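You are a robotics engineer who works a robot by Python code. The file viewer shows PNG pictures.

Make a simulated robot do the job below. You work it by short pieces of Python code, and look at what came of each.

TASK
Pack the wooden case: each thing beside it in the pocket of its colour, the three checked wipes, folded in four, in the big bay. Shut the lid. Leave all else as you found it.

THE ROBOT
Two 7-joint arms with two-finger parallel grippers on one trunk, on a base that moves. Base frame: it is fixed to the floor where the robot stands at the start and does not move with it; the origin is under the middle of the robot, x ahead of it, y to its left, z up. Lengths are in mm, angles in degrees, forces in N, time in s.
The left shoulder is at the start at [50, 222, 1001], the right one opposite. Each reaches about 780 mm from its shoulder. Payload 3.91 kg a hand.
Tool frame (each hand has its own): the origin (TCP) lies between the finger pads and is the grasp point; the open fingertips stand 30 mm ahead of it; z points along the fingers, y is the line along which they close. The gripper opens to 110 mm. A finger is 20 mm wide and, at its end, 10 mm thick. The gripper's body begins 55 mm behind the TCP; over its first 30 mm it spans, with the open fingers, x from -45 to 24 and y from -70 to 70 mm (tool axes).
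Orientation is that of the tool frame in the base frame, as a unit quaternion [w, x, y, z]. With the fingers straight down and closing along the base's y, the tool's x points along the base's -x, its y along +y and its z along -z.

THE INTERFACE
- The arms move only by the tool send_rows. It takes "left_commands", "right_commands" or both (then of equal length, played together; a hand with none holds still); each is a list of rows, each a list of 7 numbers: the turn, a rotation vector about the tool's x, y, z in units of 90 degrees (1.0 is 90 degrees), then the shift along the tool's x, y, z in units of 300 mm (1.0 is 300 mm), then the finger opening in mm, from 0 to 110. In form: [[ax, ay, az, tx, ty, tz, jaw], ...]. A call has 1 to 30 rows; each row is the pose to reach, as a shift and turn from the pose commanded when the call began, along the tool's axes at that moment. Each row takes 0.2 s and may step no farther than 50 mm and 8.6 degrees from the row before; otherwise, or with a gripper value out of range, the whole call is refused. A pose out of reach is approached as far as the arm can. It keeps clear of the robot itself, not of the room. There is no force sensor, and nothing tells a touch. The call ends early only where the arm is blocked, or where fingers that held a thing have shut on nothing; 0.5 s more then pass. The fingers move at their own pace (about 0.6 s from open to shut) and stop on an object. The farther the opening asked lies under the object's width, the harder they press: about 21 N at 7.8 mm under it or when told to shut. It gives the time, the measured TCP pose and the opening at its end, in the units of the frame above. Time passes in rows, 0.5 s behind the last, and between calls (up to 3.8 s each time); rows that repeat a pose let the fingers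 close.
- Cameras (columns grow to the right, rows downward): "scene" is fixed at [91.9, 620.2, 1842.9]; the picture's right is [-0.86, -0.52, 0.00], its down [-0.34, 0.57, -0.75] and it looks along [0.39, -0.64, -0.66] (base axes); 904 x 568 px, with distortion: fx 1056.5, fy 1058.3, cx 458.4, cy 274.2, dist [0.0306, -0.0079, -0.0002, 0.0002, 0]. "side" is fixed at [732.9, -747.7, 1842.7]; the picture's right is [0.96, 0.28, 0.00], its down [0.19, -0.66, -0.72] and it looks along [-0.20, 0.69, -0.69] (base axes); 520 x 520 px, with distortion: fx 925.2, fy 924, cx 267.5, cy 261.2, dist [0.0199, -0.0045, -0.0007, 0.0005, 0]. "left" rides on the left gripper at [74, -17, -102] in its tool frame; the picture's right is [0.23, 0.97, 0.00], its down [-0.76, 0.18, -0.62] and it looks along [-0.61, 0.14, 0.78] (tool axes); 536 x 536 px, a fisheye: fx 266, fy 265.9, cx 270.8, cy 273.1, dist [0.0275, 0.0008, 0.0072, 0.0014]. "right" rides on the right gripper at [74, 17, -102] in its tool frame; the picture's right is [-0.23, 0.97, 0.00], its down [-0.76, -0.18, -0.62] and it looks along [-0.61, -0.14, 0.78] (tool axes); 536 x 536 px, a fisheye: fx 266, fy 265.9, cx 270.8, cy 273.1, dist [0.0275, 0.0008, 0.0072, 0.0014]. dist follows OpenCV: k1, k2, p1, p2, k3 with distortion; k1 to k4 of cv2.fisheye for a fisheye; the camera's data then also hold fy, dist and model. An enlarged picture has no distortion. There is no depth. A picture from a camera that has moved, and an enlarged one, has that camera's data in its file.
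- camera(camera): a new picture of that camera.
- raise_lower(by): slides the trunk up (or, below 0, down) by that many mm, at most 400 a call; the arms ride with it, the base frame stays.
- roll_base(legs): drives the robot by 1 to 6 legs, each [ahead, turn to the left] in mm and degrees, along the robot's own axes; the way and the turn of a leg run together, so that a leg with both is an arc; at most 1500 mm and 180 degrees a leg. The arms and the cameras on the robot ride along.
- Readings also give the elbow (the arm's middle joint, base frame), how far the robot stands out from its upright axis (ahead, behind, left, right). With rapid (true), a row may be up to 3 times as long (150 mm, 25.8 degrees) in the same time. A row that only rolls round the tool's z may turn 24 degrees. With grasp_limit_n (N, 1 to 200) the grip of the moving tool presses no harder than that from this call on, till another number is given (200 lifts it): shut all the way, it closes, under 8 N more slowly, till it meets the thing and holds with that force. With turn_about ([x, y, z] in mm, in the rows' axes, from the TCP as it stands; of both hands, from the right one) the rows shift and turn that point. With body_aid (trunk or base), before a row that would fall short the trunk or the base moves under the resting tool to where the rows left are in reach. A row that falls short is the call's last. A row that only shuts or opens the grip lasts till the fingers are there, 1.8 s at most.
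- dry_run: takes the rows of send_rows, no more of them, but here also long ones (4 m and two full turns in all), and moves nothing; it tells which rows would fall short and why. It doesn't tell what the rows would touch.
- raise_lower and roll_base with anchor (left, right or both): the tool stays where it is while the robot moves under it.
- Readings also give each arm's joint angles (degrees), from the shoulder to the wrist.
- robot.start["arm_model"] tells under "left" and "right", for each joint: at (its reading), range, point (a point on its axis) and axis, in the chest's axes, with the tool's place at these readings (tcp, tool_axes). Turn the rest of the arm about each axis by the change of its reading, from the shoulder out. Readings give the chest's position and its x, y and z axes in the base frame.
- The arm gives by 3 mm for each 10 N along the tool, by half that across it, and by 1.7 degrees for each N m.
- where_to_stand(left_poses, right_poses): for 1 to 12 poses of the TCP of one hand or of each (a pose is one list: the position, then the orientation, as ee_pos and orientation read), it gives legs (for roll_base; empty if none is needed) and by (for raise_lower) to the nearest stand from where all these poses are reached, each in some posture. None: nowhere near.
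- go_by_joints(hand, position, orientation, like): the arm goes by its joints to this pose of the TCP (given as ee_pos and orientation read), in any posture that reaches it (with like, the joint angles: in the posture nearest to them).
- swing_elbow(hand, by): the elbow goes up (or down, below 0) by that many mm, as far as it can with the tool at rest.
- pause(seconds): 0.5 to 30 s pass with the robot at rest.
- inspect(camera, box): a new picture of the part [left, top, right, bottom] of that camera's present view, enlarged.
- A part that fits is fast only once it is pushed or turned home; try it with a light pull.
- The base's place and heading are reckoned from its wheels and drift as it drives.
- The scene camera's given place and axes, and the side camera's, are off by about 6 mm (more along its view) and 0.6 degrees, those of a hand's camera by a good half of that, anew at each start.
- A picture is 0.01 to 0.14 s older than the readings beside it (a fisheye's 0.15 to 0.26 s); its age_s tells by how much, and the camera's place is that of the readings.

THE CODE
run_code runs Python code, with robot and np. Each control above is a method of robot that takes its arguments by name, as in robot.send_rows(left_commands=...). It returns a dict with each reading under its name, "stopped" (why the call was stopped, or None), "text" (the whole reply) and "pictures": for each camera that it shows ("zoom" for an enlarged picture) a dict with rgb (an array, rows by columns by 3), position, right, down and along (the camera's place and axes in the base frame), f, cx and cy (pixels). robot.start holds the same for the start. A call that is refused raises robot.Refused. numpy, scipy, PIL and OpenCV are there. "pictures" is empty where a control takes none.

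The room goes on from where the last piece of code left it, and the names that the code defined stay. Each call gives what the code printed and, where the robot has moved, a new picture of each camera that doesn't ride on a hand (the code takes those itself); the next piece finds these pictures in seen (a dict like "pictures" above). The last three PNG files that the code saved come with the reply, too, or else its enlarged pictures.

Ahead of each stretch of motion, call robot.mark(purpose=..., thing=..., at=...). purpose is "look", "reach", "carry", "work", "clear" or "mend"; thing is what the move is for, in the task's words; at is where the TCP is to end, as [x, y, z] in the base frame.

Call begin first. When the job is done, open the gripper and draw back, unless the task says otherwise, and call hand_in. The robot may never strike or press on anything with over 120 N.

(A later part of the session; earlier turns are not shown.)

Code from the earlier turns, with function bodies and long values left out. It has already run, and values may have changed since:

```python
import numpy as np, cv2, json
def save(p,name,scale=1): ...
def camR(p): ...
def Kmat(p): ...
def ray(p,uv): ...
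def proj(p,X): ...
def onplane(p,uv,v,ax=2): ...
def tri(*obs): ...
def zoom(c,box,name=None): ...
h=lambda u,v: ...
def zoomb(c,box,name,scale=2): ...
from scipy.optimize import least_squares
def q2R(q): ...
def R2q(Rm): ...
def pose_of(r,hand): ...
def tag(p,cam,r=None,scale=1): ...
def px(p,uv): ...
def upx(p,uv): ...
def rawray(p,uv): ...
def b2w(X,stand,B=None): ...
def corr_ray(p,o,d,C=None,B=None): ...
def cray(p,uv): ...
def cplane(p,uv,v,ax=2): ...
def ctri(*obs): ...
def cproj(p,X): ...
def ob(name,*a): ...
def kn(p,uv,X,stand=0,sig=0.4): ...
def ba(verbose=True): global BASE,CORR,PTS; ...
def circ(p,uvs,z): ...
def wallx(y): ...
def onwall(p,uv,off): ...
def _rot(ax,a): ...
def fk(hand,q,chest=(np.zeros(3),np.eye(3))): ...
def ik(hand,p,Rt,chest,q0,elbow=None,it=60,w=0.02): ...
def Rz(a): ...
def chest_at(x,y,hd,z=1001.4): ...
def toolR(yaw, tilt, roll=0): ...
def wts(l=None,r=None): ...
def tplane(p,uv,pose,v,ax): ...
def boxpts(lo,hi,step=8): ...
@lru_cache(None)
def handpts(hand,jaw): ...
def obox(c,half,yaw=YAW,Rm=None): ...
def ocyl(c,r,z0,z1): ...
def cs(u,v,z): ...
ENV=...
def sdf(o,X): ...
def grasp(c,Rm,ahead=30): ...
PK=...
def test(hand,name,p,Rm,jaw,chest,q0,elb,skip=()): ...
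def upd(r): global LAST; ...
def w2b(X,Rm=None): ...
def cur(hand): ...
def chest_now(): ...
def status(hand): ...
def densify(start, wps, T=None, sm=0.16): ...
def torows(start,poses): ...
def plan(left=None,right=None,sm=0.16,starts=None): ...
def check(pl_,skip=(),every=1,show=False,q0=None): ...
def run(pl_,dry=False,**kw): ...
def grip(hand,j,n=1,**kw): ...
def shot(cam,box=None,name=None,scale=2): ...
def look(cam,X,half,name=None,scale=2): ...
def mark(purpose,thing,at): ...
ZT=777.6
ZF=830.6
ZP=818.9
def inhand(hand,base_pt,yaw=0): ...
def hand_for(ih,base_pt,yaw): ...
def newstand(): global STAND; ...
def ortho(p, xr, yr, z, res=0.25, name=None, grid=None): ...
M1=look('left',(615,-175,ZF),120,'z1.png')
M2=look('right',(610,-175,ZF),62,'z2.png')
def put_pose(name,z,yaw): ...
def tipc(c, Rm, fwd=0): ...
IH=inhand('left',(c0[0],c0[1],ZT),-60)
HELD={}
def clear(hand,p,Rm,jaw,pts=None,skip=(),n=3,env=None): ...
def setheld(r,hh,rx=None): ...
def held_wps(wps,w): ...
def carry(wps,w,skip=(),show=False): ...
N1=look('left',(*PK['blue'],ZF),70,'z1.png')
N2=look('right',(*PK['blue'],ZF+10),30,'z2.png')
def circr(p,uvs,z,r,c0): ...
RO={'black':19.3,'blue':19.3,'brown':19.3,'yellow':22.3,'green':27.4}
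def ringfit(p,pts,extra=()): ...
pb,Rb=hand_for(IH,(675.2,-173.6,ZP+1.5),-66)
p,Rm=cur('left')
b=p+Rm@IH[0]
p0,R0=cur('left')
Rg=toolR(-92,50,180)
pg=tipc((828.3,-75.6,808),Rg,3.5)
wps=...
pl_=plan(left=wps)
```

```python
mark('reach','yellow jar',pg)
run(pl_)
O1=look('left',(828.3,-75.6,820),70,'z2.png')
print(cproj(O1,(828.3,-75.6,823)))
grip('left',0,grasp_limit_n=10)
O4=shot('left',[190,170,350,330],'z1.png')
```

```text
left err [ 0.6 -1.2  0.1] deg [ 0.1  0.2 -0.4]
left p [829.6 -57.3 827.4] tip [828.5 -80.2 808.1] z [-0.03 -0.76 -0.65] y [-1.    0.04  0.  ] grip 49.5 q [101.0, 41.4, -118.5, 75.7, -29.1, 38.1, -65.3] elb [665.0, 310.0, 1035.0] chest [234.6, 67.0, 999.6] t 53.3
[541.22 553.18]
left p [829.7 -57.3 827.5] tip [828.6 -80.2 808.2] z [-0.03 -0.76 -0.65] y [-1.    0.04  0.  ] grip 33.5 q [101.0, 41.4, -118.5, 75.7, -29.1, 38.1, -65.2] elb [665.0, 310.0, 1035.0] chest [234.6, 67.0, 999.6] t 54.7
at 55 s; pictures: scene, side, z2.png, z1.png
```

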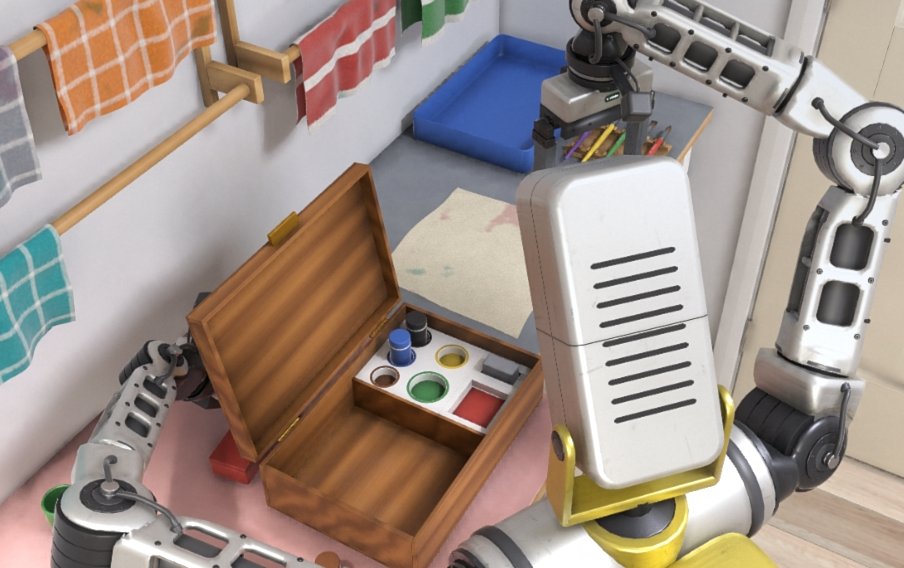

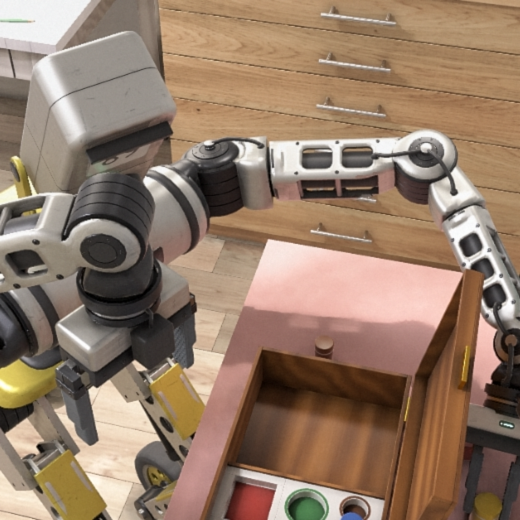

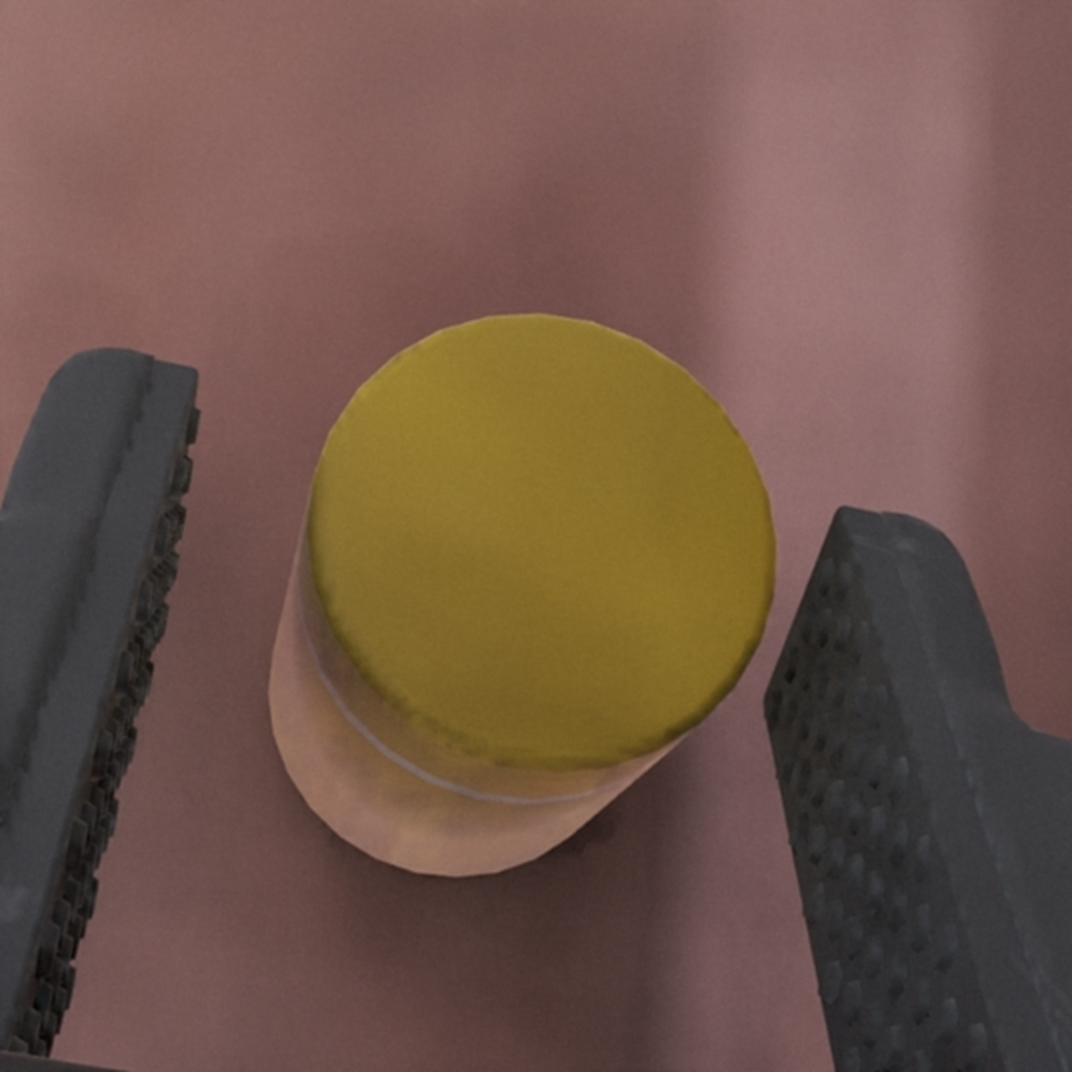

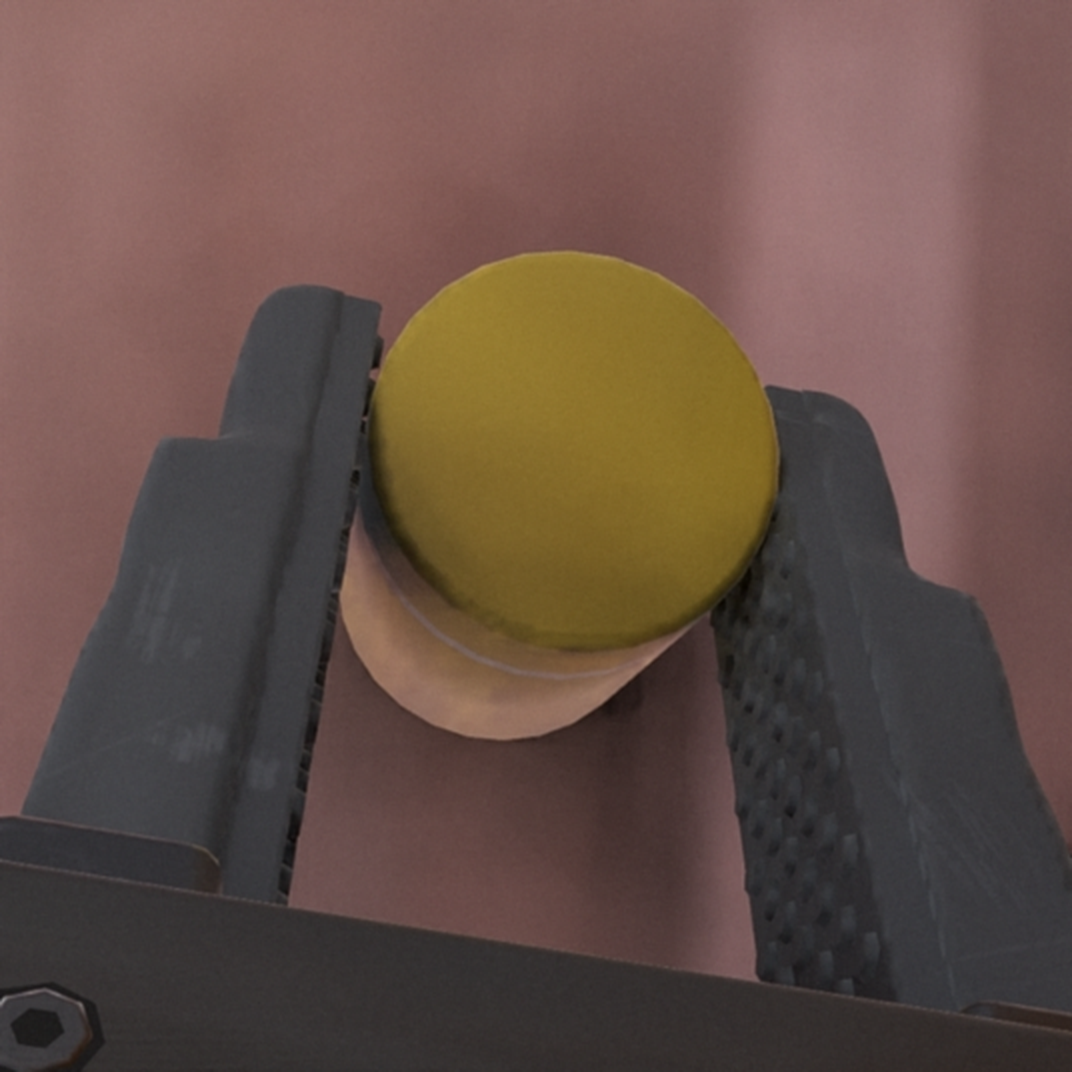

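```python
cb=circr(O4,[(341,600),(375,680),(440,730),(500,741),(575,720)],ZT+.5,17,(828,-76)); ct=circ(O4,[(370,430),(440,293),(565,251),(705,305),(779,460),(715,605),(585,650),(440,590)],823); print(cb,ct)
c0=(cb[0]+ct[0])/2
IH=inhand('left',(c0[0],c0[1],ZT),-92); setheld(17,45); del ENV['yellow']
OFF=np.array([-0.5,-1.8])
pa,Ra=hand_for(IH,(*(PK['yellow']+OFF),ZF+5),-88)
p0,R0=cur('left')
wps=[(p0+[3,8,14],R0,0,70),((836,95,856),toolR(-88,50,180),0,190),((770,160,890),toolR(-88,50,180),0),((645,152,928),Ra,0),((625,-30,930),Ra,0),(pa+[0,10,42],Ra,0),(pa,Ra,0,70)]
pl_=carry(wps,33.5)
```

```text
(array([829.26, -74.82]), array([-0.1, -0.1,  0.1,  0. , -0.1])) (array([829.1, -75.4]), np.float64(34.3), array([ 0.1, -0. ,  0. , -0. , -0. ,  0.1,  0. , -0.1]))
left 24 rows; worst [((12.9, 'held', 'cR'), 23), ((13.1, 'held', 'cR'), 22), ((14.1, 'held', 'red'), 5)] end q [ 120.   21. -123.  109. -102.   16.   41.]
at 55 s; pictures: none, as the robot has not moved
```

```python
pa,Ra=hand_for(IH,(*(PK['yellow']+OFF),ZF+5),-74)
wps=[(p0+[3,8,14],R0,0,70),((836,95,856),toolR(-88,50,180),0,190),((770,160,890),toolR(-88,50,180),0),((645,152,928),toolR(-86,50,180),0),((625,-30,930),toolR(-78,50,180),0),(pa+[0,10,42],Ra,0),(pa,Ra,0,70)]
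pl_=carry(wps,33.5)
mark('carry','yellow jar',put_pose('yellow',ZP,-74)[0])
run(pl_)
p,Rm=cur('left'); b=p+Rm@IH[0]; print('base',b,PK['yellow'])
N1=look('left',(*PK['yellow'],ZF),70,'z1.png'); N2=look('right',(*PK['yellow'],ZF+10),30,'z2.png')
```

```text
left 24 rows; worst [((13.0, 'held', 'cR'), 23), ((13.3, 'held', 'cR'), 22), ((14.1, 'held', 'red'), 5)] end q [ 114.   21. -114.  113. -124.   36.   70.]
left err [-0.6 -0.3 -0.3] deg [ 0.1  0.1 -0.2]
left p [ 612.2 -191.   885.2] tip [ 618.2 -213.1  865.8] z [ 0.2  -0.74 -0.65] y [-0.96 -0.27  0.  ] grip 33.5 q [108.4, 22.9, -108.0, 113.5, -124.2, 40.6, 65.0] elb [661.0, 217.0, 1084.0] chest [234.7, 67.0, 1000.7] t 59.7
base [ 617.15 -208.    835.27] [ 618.32 -205.94]
at 60 s; pictures: scene, side, z1.png, z2.png
```

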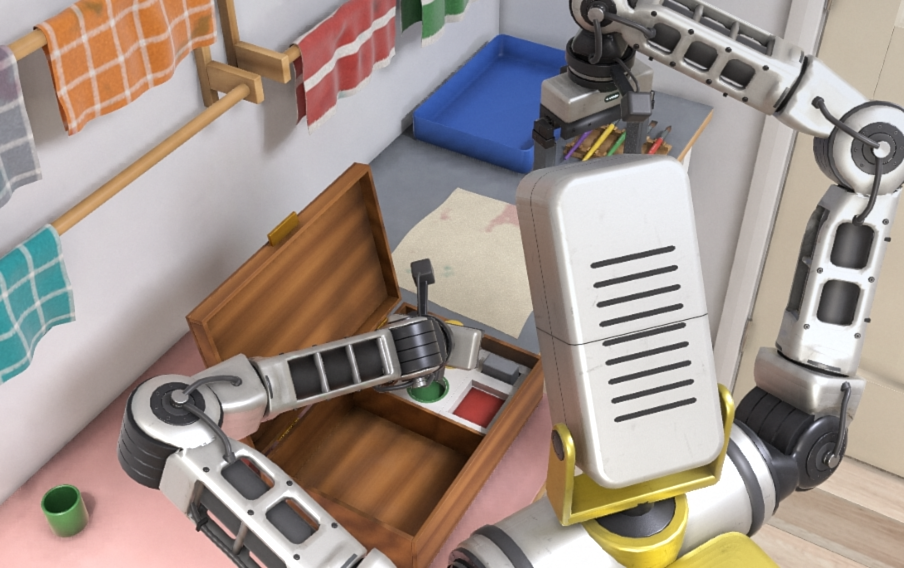

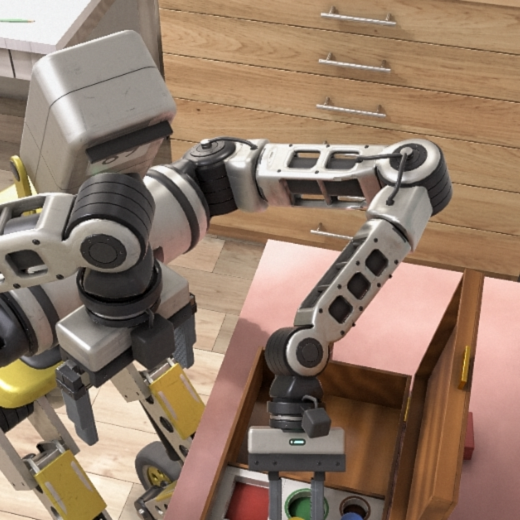

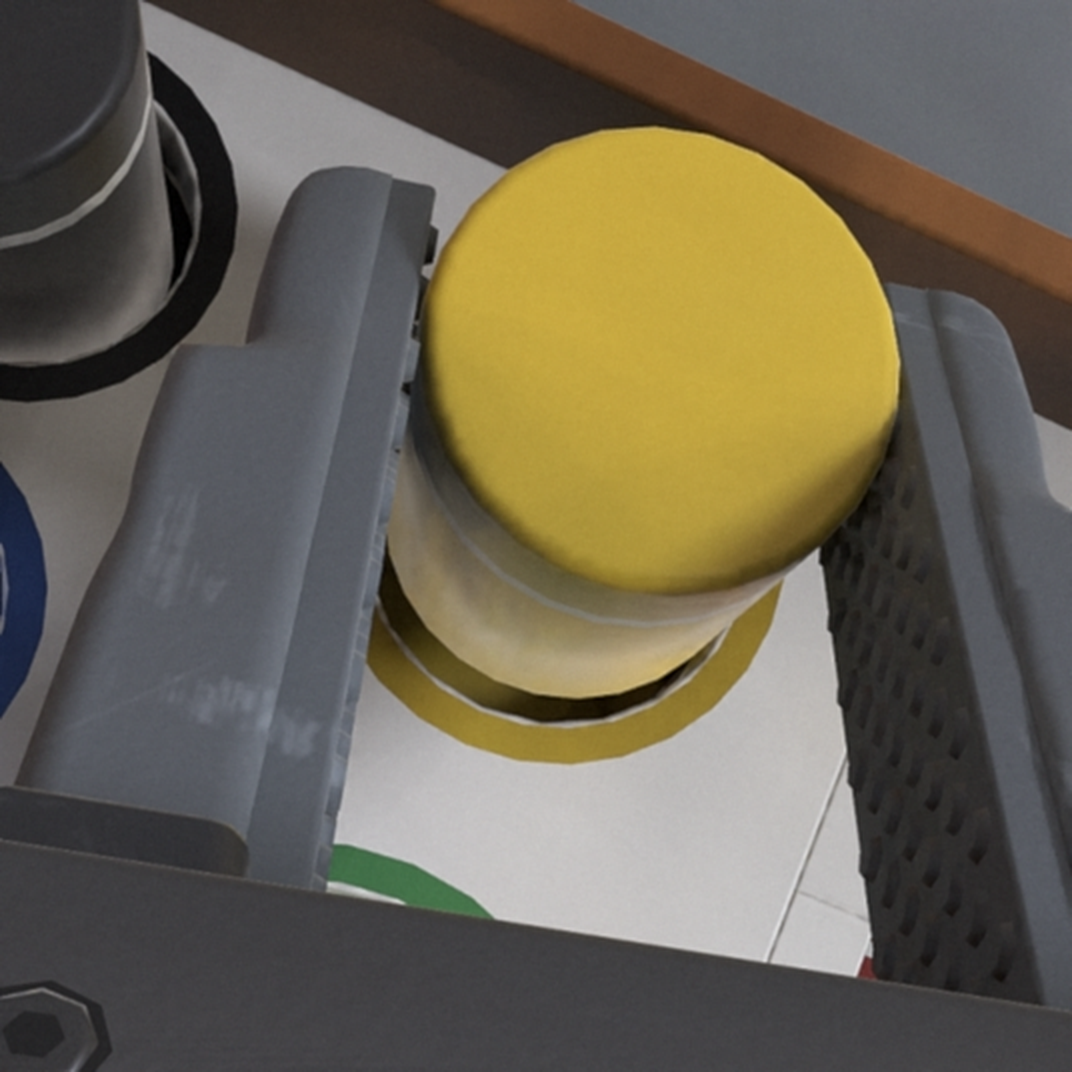

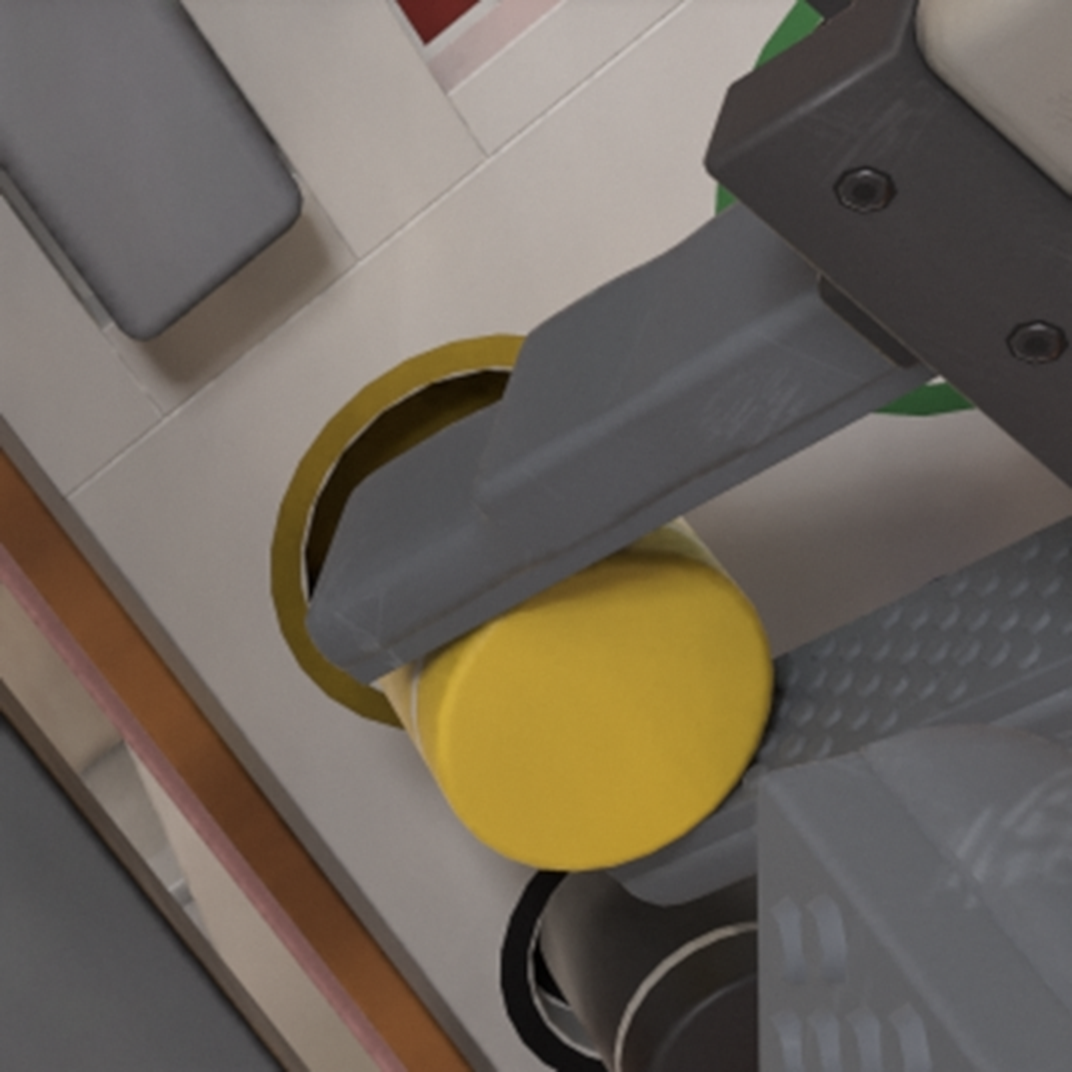

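```python
t,e=ringfit(N1,{'yellow':[(366,663),(440,729),(560,764),(680,730),(755,655),(781,582)],'black':[(150,53),(215,120),(237,215),(175,348),(90,392),(10,400)],'blue':[(2,463),(46,580),(3,712)],'green':[(335,844),(430,873),(493,917)]}); print(t,e)
foot=circr(N1,[(388,545),(420,618),(490,675),(570,697),(660,678)],b[2]+.5,17,b); print(foot,b)
tgt=PK['yellow']-t[:2]-(foot[0]-b[:2])*0.7; print(tgt)
if np.linalg.norm(tgt-b[:2])<3:
    pb,Rb=hand_for(IH,(*tgt,ZP+1.5),-74)
    run(plan(left=[(pb+[0,0,14],Rb,0,12),(pb,Rb,0,30)],sm=0.08))
    p,Rm=cur('left'); b=p+Rm@IH[0]; print(b)
    if b[2]<ZP+3.5: grip('left',41)
    N3=look('left',(*PK['yellow'],ZF),80,'z1.png')
```

```text
[0.78 2.06 1.21] [ 0.3  0.2  0.3  0.1  0.1 -0.   0.   0.2  0.   0.1  0.   0.1  0.1 -0.1 -0.2  0.4  0.2 -0.1]
(array([ 617.36, -207.83]), array([ 0.1,  0. , -0.2, -0. ,  0.2])) [ 617.15 -208.    835.27]
[ 617.4  -208.12]
left err [ 0.3  0.3 -0.4] deg [0.1 0.1 0.2]
left p [ 612.6 -190.8  869.9] tip [ 618.8 -212.8  850.5] z [ 0.21 -0.74 -0.65] y [-0.96 -0.27  0.  ] grip 33.5 q [105.8, 22.7, -108.2, 113.5, -127.9, 41.3, 66.9] elb [664.0, 214.0, 1071.0] chest [234.6, 67.0, 1000.7] t 60.9
[ 617.67 -207.8   819.98]
left p [ 612.4 -191.   869.8] tip [ 618.6 -213.1  850.6] z [ 0.21 -0.74 -0.64] y [-0.96 -0.27  0.  ] grip 41.4 q [105.5, 22.8, -108.1, 113.7, -128.7, 41.4, 67.2] elb [665.0, 215.0, 1070.0] chest [234.6, 67.0, 1000.7] t 61.5
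at 62 s; pictures: scene, side, z1.png
```

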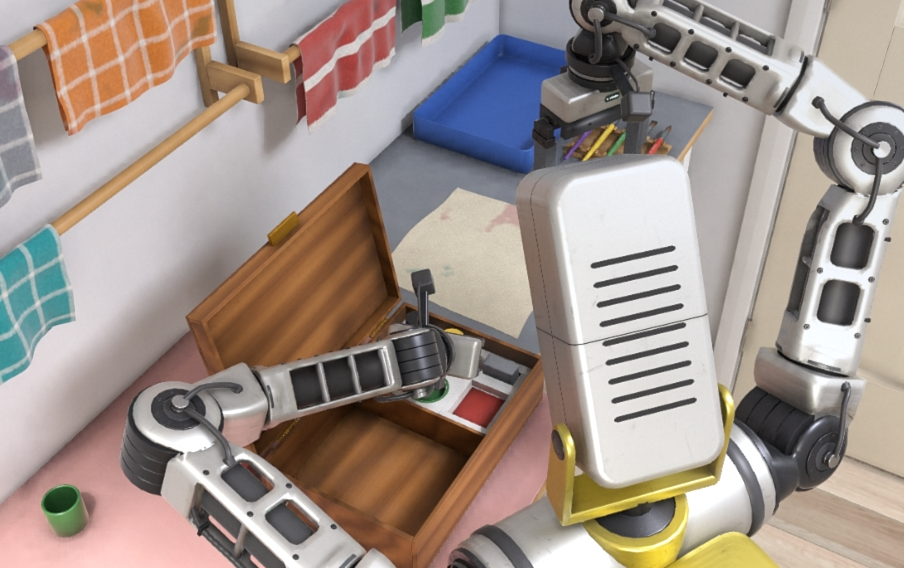

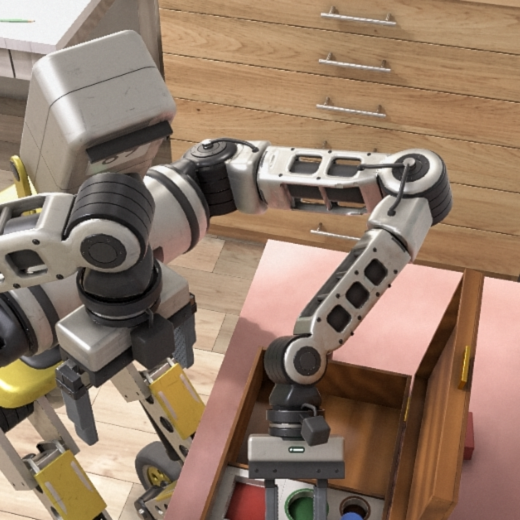

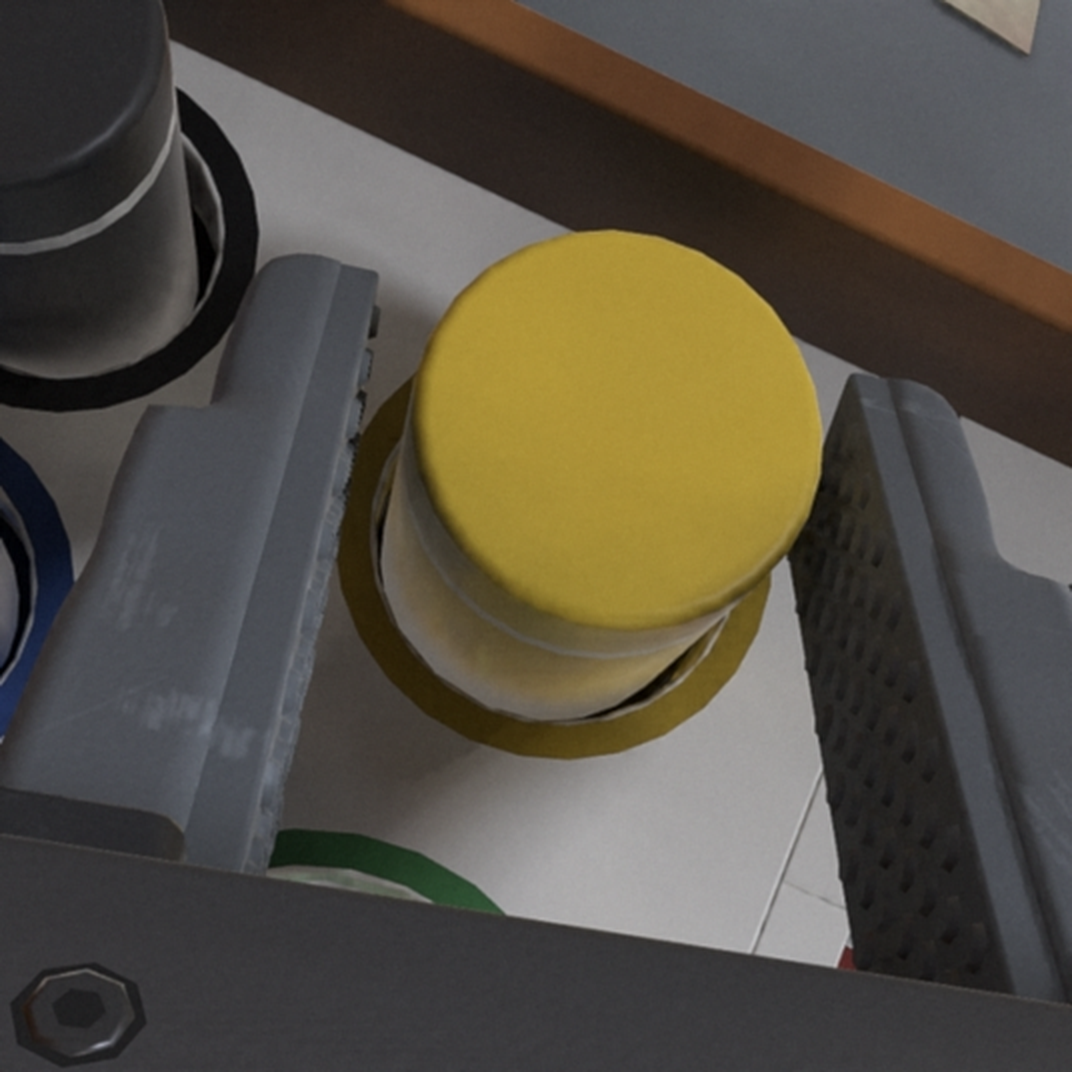

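```python
HELD.clear(); ENV['yellow']=ocyl(PK['yellow'],17,ZP,ZP+46); ENV['brown']=ocyl((572.9,128.5),14,ZT,827)
p0,R0=cur('left')
Rg=toolR(-88,4,180); pg=tipc((572.9,128.0,809.5),Rg,0)
wps=[(p0-R0[:,2]*18+[0,0,26],R0,42,100),((595,-20,925),toolR(-84,22,180),48),(pg+[0,-12,85],Rg,48),(pg+[0,0,35],Rg,48,150),(pg,Rg,48,80)]
pl_=plan(left=wps); check(pl_,skip=('yellow','brown'),show=True)
```

```text
left 0 [ 612. -188.  878.] [ 107.   23. -108.  114. -127.   41.   67.] e0.0 [ 665.  215. 1076.] (14.2, 'fing', 'black')
left 1 [ 610. -181.  892.] [ 109.   25. -107.  116. -123.   42.   65.] e0.0 [ 662.  223. 1088.] (20.9, 'fing', 'blue')
left 2 [ 608. -162.  905.] [ 114.   27. -108.  118. -115.   42.   60.] e0.0 [ 657.  239. 1105.] (22.4, 'fing', 'blue')
left 3 [ 604. -129.  912.] [ 119.   31. -110.  121. -101.   43.   49.] e0.0 [ 648.  264. 1124.] (39.3, 'fing', 'blue')
left 4 [601. -89. 917.] [ 124.   36. -111.  123.  -87.   47.   36.] e0.0 [ 640.  292. 1135.] (49.7, 'fing', 'div')
left 5 [597. -49. 921.] [ 126.   40. -110.  125.  -77.   54.   26.] e0.0 [ 633.  318. 1137.] (69.8, 'fing', 'div')
left 6 [592.  -8. 924.] [ 129.   45. -110.  127.  -70.   62.   20.] e0.0 [ 625.  343. 1136.] (70.0, 'fing', 'cF')
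left 7 [586.  33. 925.] [ 132.   50. -111.  130.  -66.   69.   16.] e0.0 [ 615.  368. 1132.] (50.8, 'fing', 'cL')
left 8 [580.  73. 924.] [ 134.   55. -112.  134.  -64.   76.   13.] e0.0 [ 605.  393. 1125.] (37.8, 'fing', 'cL')
left 9 [575. 106. 916.] [ 136.   60. -113.  137.  -64.   81.   10.] e0.0 [ 596.  413. 1114.] (36.9, 'fing', 'cL')
left 10 [573. 123. 896.] [ 135.   63. -116.  140.  -67.   81.   10.] e0.0 [ 594.  424. 1101.] (37.4, 'fing', 'cL')
left 11 [573. 129. 873.] [ 132.   64. -118.  142.  -72.   79.   10.] e0.0 [ 595.  428. 1090.] (41.2, 'fing', 'cL')
left 12 [573. 130. 856.] [ 130.   65. -120.  143.  -76.   77.   11.] e0.0 [ 597.  428. 1084.] (42.6, 'fing', 'cL')
left 13 [573. 130. 844.] [ 128.   65. -122.  143.  -79.   76.   12.] e0.0 [ 600.  427. 1080.] (35.0, 'fing', 'table')
left 14 [573. 130. 840.] [ 127.   65. -122.  143.  -80.   75.   12.] e0.0 [ 601.  426. 1079.] (30.9, 'fing', 'table')
left 15 [573. 130. 839.] [ 127.   65. -122.  144.  -80.   75.   12.] e0.0 [ 601.  426. 1079.] (30.3, 'fing', 'table')
left 16 rows; worst [((14.2, 'fing', 'black'), 0), ((20.9, 'fing', 'blue'), 1), ((22.4, 'fing', 'blue'), 2)] end q [ 127.   65. -122.  144.  -80.   75.   12.]
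at 62 s; pictures: none, as the robot has not moved
```

```python
Rg=toolR(-135,16,180); pg=tipc((572.9,128.0,809.5),Rg,1.5)
wps=[(p0-R0[:,2]*18+[0,0,26],R0,42,100),((602,-20,925),toolR(-100,26,180),48),(pg+[4,-8,85],Rg,48),(pg+[2,2,35],Rg,48,150),(pg,Rg,48,80)]
pl_=plan(left=wps); check(pl_,skip=('yellow','brown'))
mark('reach','brown bottle',pg)
run(pl_)
O1=look('left',(572.9,128.5,820),70,'z2.png')
print(cproj(O1,(572.9,128.5,827)))
grip('left',0,grasp_limit_n=10)
O4=shot('left',[190,170,350,330],'z1.png')
```

```text
left 18 rows; worst [((14.2, 'fing', 'black'), 0), ((20.3, 'fing', 'cL'), 13), ((20.5, 'fing', 'cL'), 16)] end q [ 118.   74. -115.  138.  -71.   75.  -49.]
left err [0.6 0.4 0.8] deg [0.2 0.2 0.1]
left p [578.3 133.2 839.1] tip [572.4 127.4 810.3] z [-0.2  -0.19 -0.96] y [-0.71  0.71  0.  ] grip 47.3 q [115.2, 74.4, -112.1, 137.4, -71.7, 76.1, -49.0] elb [581.0, 459.0, 1036.0] chest [234.6, 67.0, 1001.3] t 65.4
[542.02 583.09]
left p [578.3 133.1 839. ] tip [572.4 127.3 810.2] z [-0.2  -0.19 -0.96] y [-0.71  0.71  0.  ] grip 27.5 q [115.2, 74.4, -112.1, 137.3, -71.8, 76.1, -48.9] elb [581.0, 459.0, 1036.0] chest [234.6, 67.0, 1001.2] t 67.0
at 67 s; pictures: scene, side, z2.png, z1.png
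```

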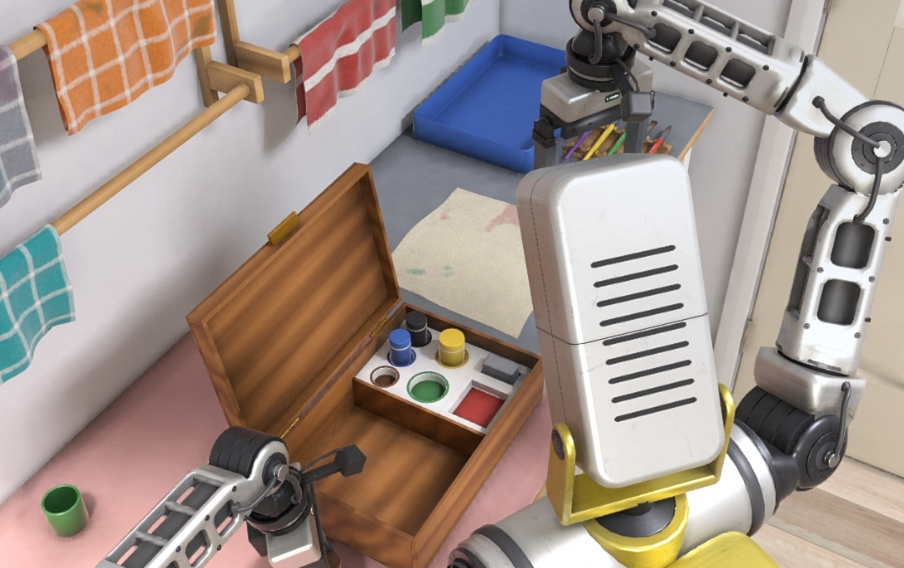

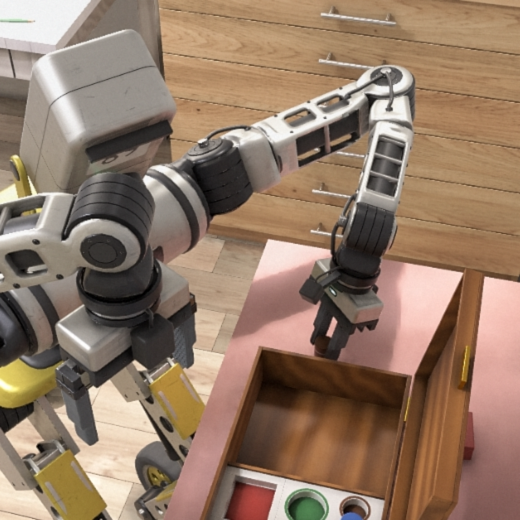

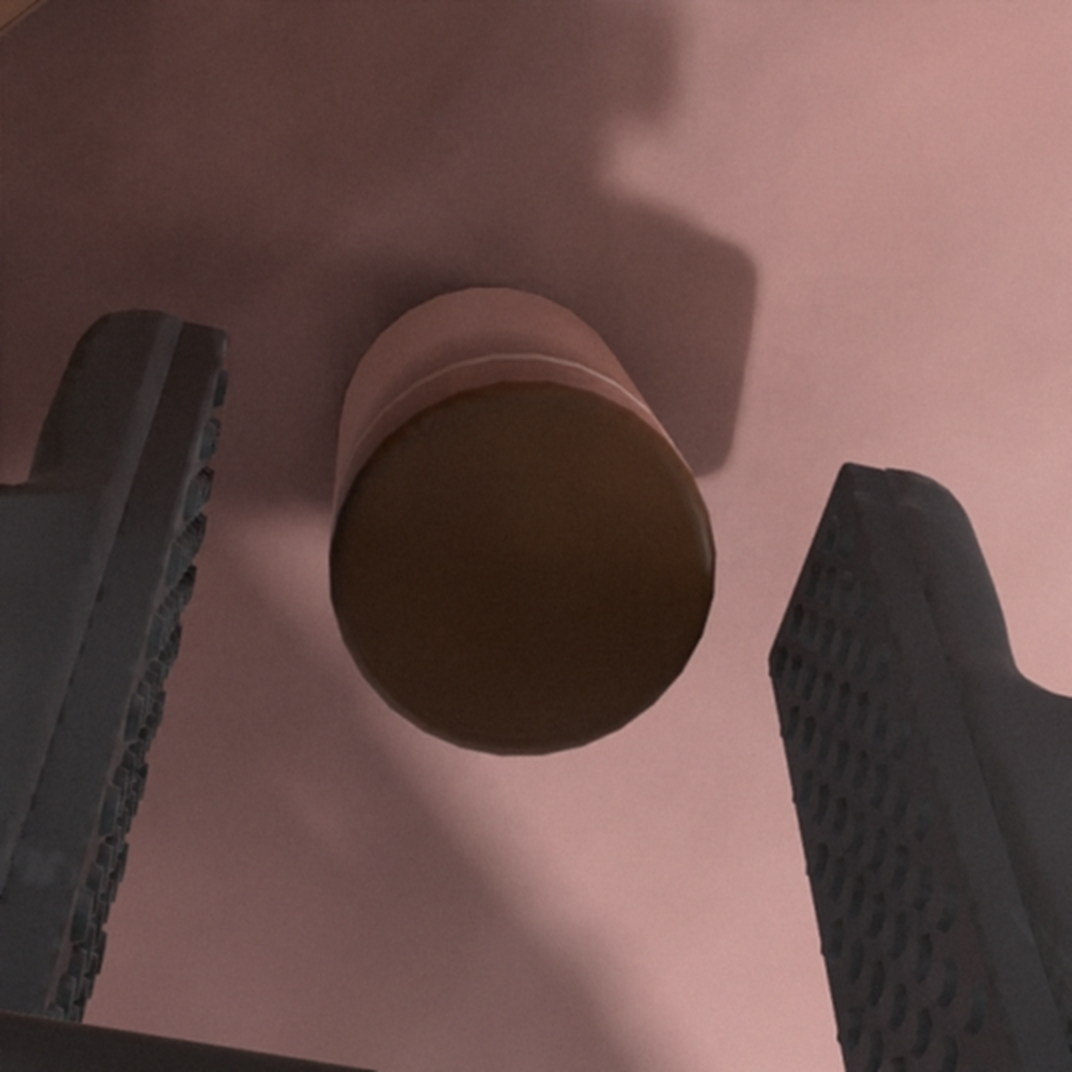

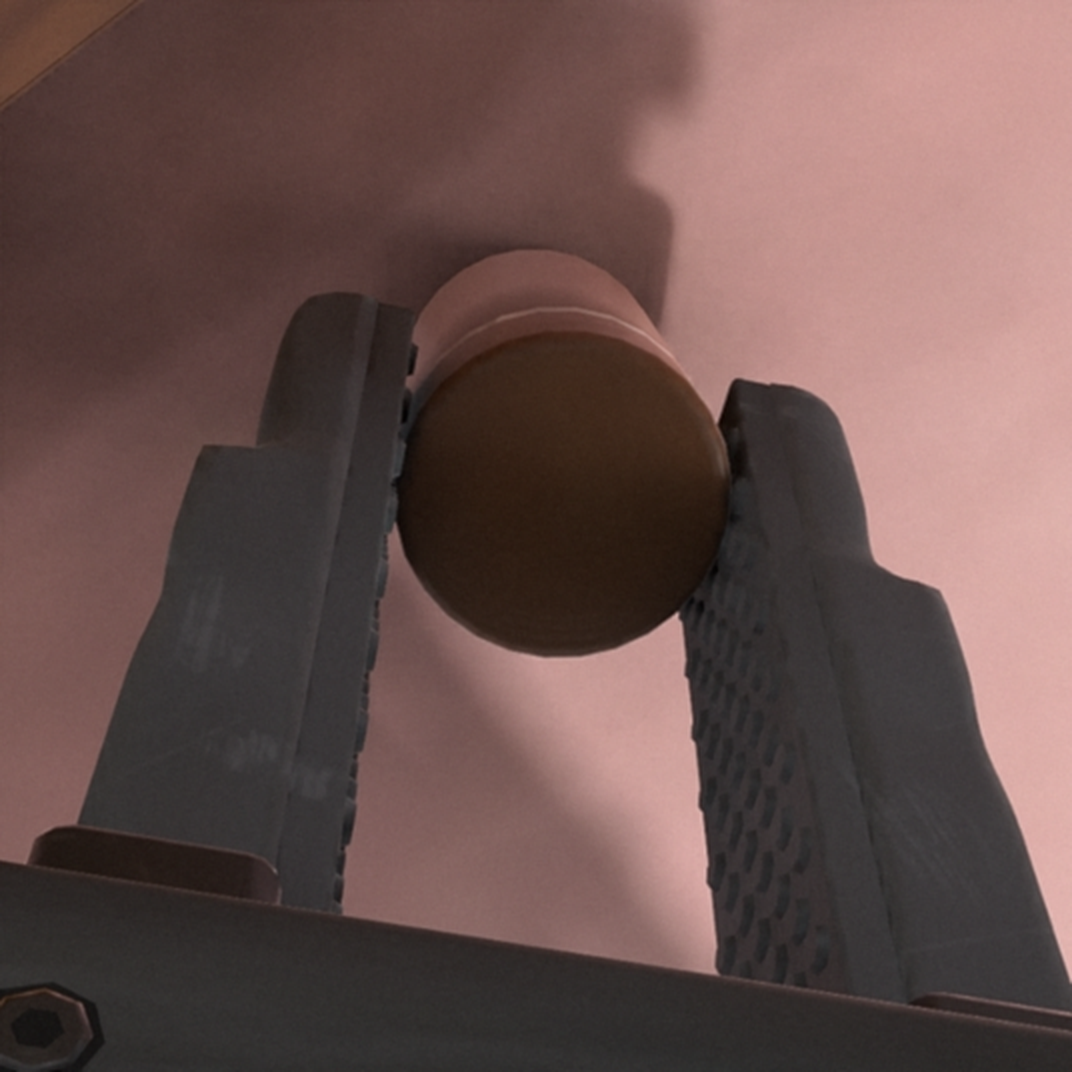

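```python
cb=circr(O4,[(418,322),(465,272),(535,250),(600,268),(650,318)],ZT+.5,14,(573,128)); ct=circ(O4,[(398,500),(445,380),(560,330),(680,372),(731,490),(680,612),(560,657),(445,610)],826.5); print(cb,ct)
c0=(cb[0]+ct[0])/2
IH=inhand('left',(c0[0],c0[1],ZT),-135); setheld(14,48); del ENV['brown']
OFF=np.array([-0.6,-1.0])
pa,Ra=hand_for(IH,(*(PK['brown']+OFF),ZF+5),-86)
p0,R0=cur('left')
wps=[(p0+[2,2,50],R0,0,130),(p0+[8,-12,100],R0,0),((640,-40,938),toolR(-100,16,180),0),(pa+[0,6,35],Ra,0),(pa,Ra,0,70)]
pl_=carry(wps,27.5)
mark('carry','brown bottle',put_pose('brown',ZP,-86)[0])
```

```text
(array([573.48, 128.27]), array([ 0.2, -0.1, -0. , -0.1,  0.2])) (array([573.4, 127.7]), np.float64(27.8), array([-0.1,  0.1,  0. , -0. , -0.2,  0.1,  0. , -0. ]))
left 15 rows; worst [((7.4, 'held', 'div'), 13), ((7.5, 'held', 'div'), 14), ((7.7, 'held', 'div'), 12)] end q [ 117.   21. -111.   91.  -66.   64.    4.]
at 67 s; pictures: none, as the robot has not moved
```

```python
run(pl_)
p,Rm=cur('left'); b=p+Rm@IH[0]; print('base',b,PK['brown'])
N1=look('left',(*PK['brown'],ZF),80,'z1.png'); N2=look('right',(*PK['brown'],ZF+10),30,'z2.png')
```

```text
left err [-0.7  0.1  0.8] deg [-0.2 -0.2 -0.1]
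left p [ 672.1 -123.7  897.8] tip [ 672.7 -132.1  869. ] z [ 0.02 -0.28 -0.96] y [-1.   -0.07  0.  ] grip 27.4 q [116.4, 21.8, -110.5, 91.8, -66.6, 64.0, 4.0] elb [648.0, 217.0, 1121.0] chest [234.6, 67.0, 1001.5] t 70.3
base [ 672.94 -130.94  836.43] [ 674.05 -129.85]
at 70 s; pictures: scene, side, z1.png, z2.png
```

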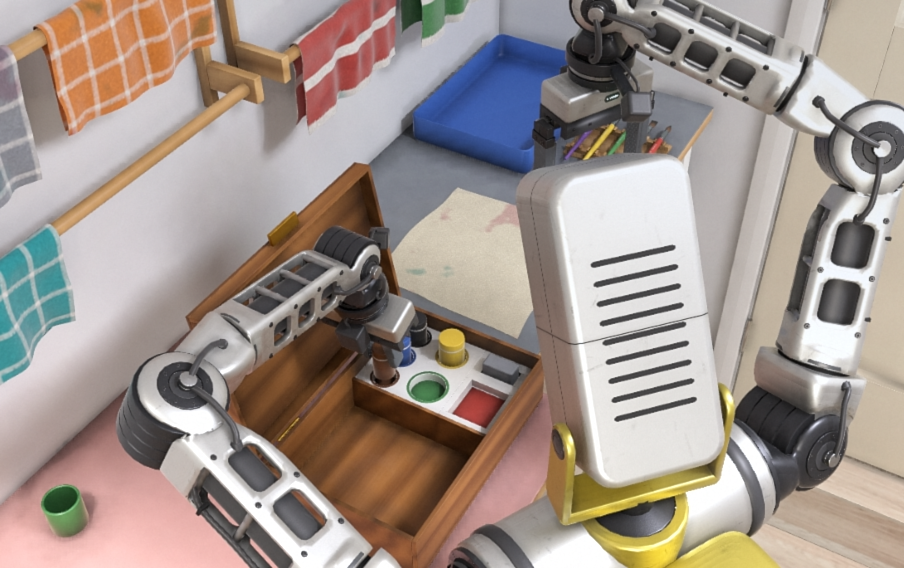

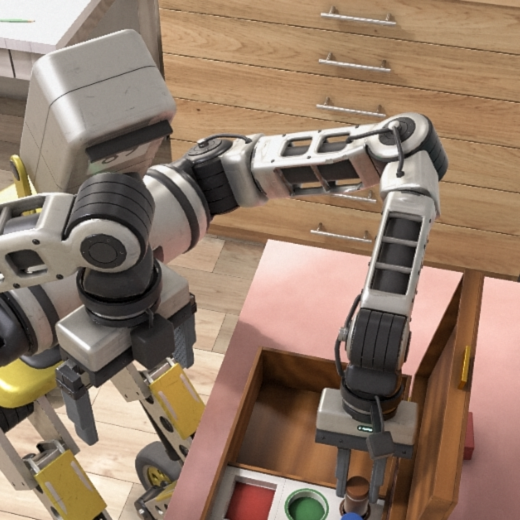

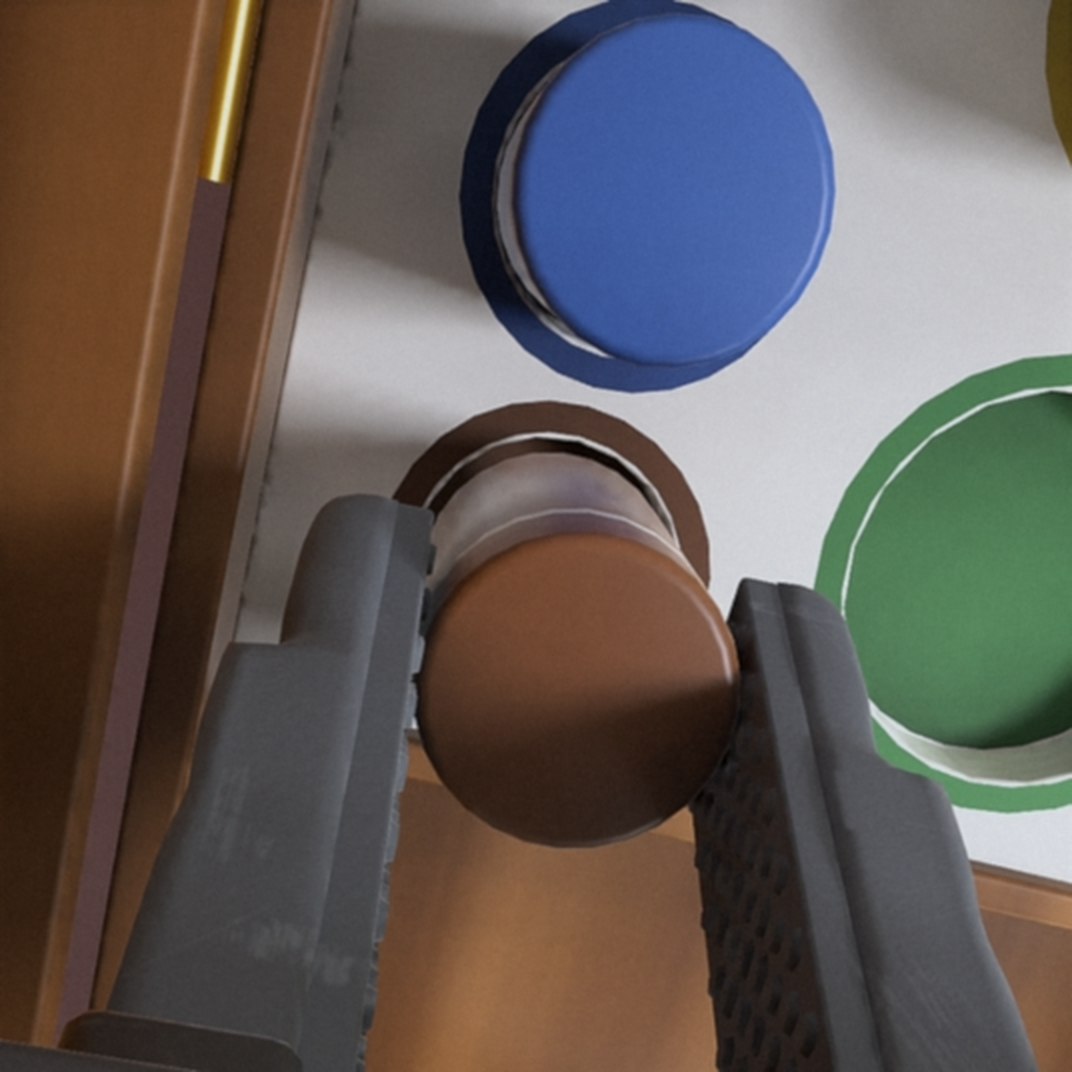

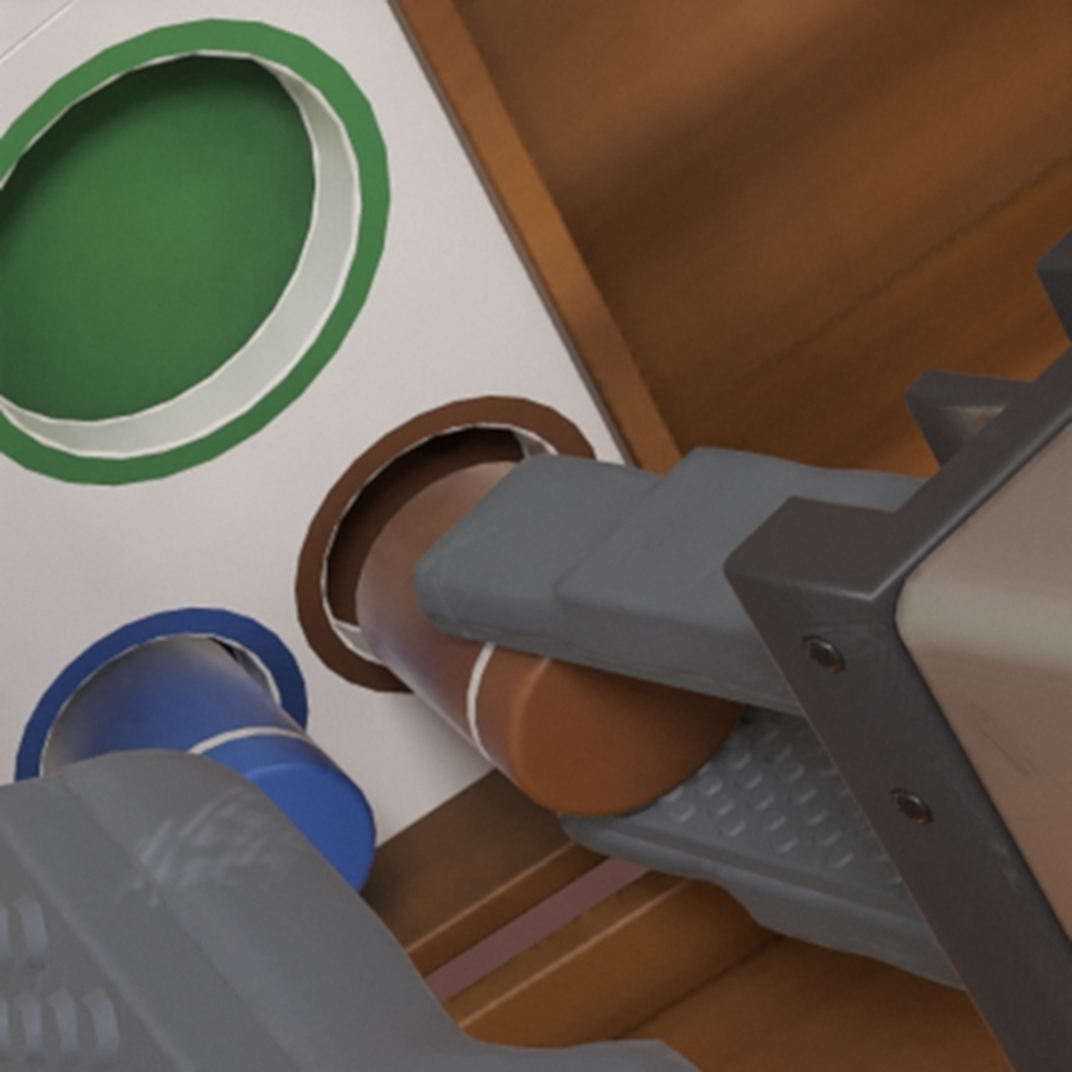

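```python
t,e=ringfit(N1,{'brown':[(392,497),(470,422),(548,401),(650,440),(708,545)],'blue':[(600,5),(490,90),(459,200),(520,340),(635,392),(720,372)],'green':[(815,585),(880,445),(1030,358),(1010,812)]}); print(t,e)
foot=circr(N1,[(437,520),(485,470),(548,452),(615,473),(660,520)],b[2]+.5,14,b); print(foot,b)
tgt=PK['brown']-t[:2]-(foot[0]-b[:2])*0.7; print(tgt)
if np.linalg.norm(tgt-b[:2])<3:
    pb,Rb=hand_for(IH,(*tgt,ZP+1.5),-86)
    run(plan(left=[(pb+[0,0,14.5],Rb,0,12),(pb,Rb,0,30)],sm=0.08))
    p,Rm=cur('left'); b=p+Rm@IH[0]; print(b)
    if b[2]<ZP+3.5: grip('left',34)
    N3=look('left',(*PK['brown'],ZF),80,'z1.png')
```

```text
[1.01 0.44 0.3 ] [ 0.4 -0.1  0.2  0.   0.1 -0.  -0.1  0.  -0.3  0.2  0.5  0.2  0.1  0.3  0.1]
(array([ 673.25, -131.03]), array([ 0.1, -0. ,  0. , -0.1,  0.1])) [ 672.94 -130.94  836.43]
[ 672.83 -130.24]
left err [-0.1 -0.1  0. ] deg [ 0.2  0.1 -0.2]
left p [ 672.1 -123.3  881.8] tip [ 672.5 -131.5  852.9] z [ 0.01 -0.27 -0.96] y [-1.   -0.07  0.01] grip 27.4 q [115.9, 21.2, -112.6, 92.1, -66.7, 61.9, 4.0] elb [649.0, 214.0, 1118.0] chest [234.7, 66.9, 1001.1] t 71.4
[ 672.67 -130.11  820.37]
left p [ 672.  -123.4  881.8] tip [ 672.4 -131.6  852.9] z [ 0.01 -0.27 -0.96] y [-1.   -0.07  0.01] grip 34.4 q [115.9, 21.2, -112.6, 92.1, -66.7, 62.0, 4.0] elb [649.0, 214.0, 1118.0] chest [234.6, 67.0, 1001.1] t 72.0
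at 72 s; pictures: scene, side, z1.png
```

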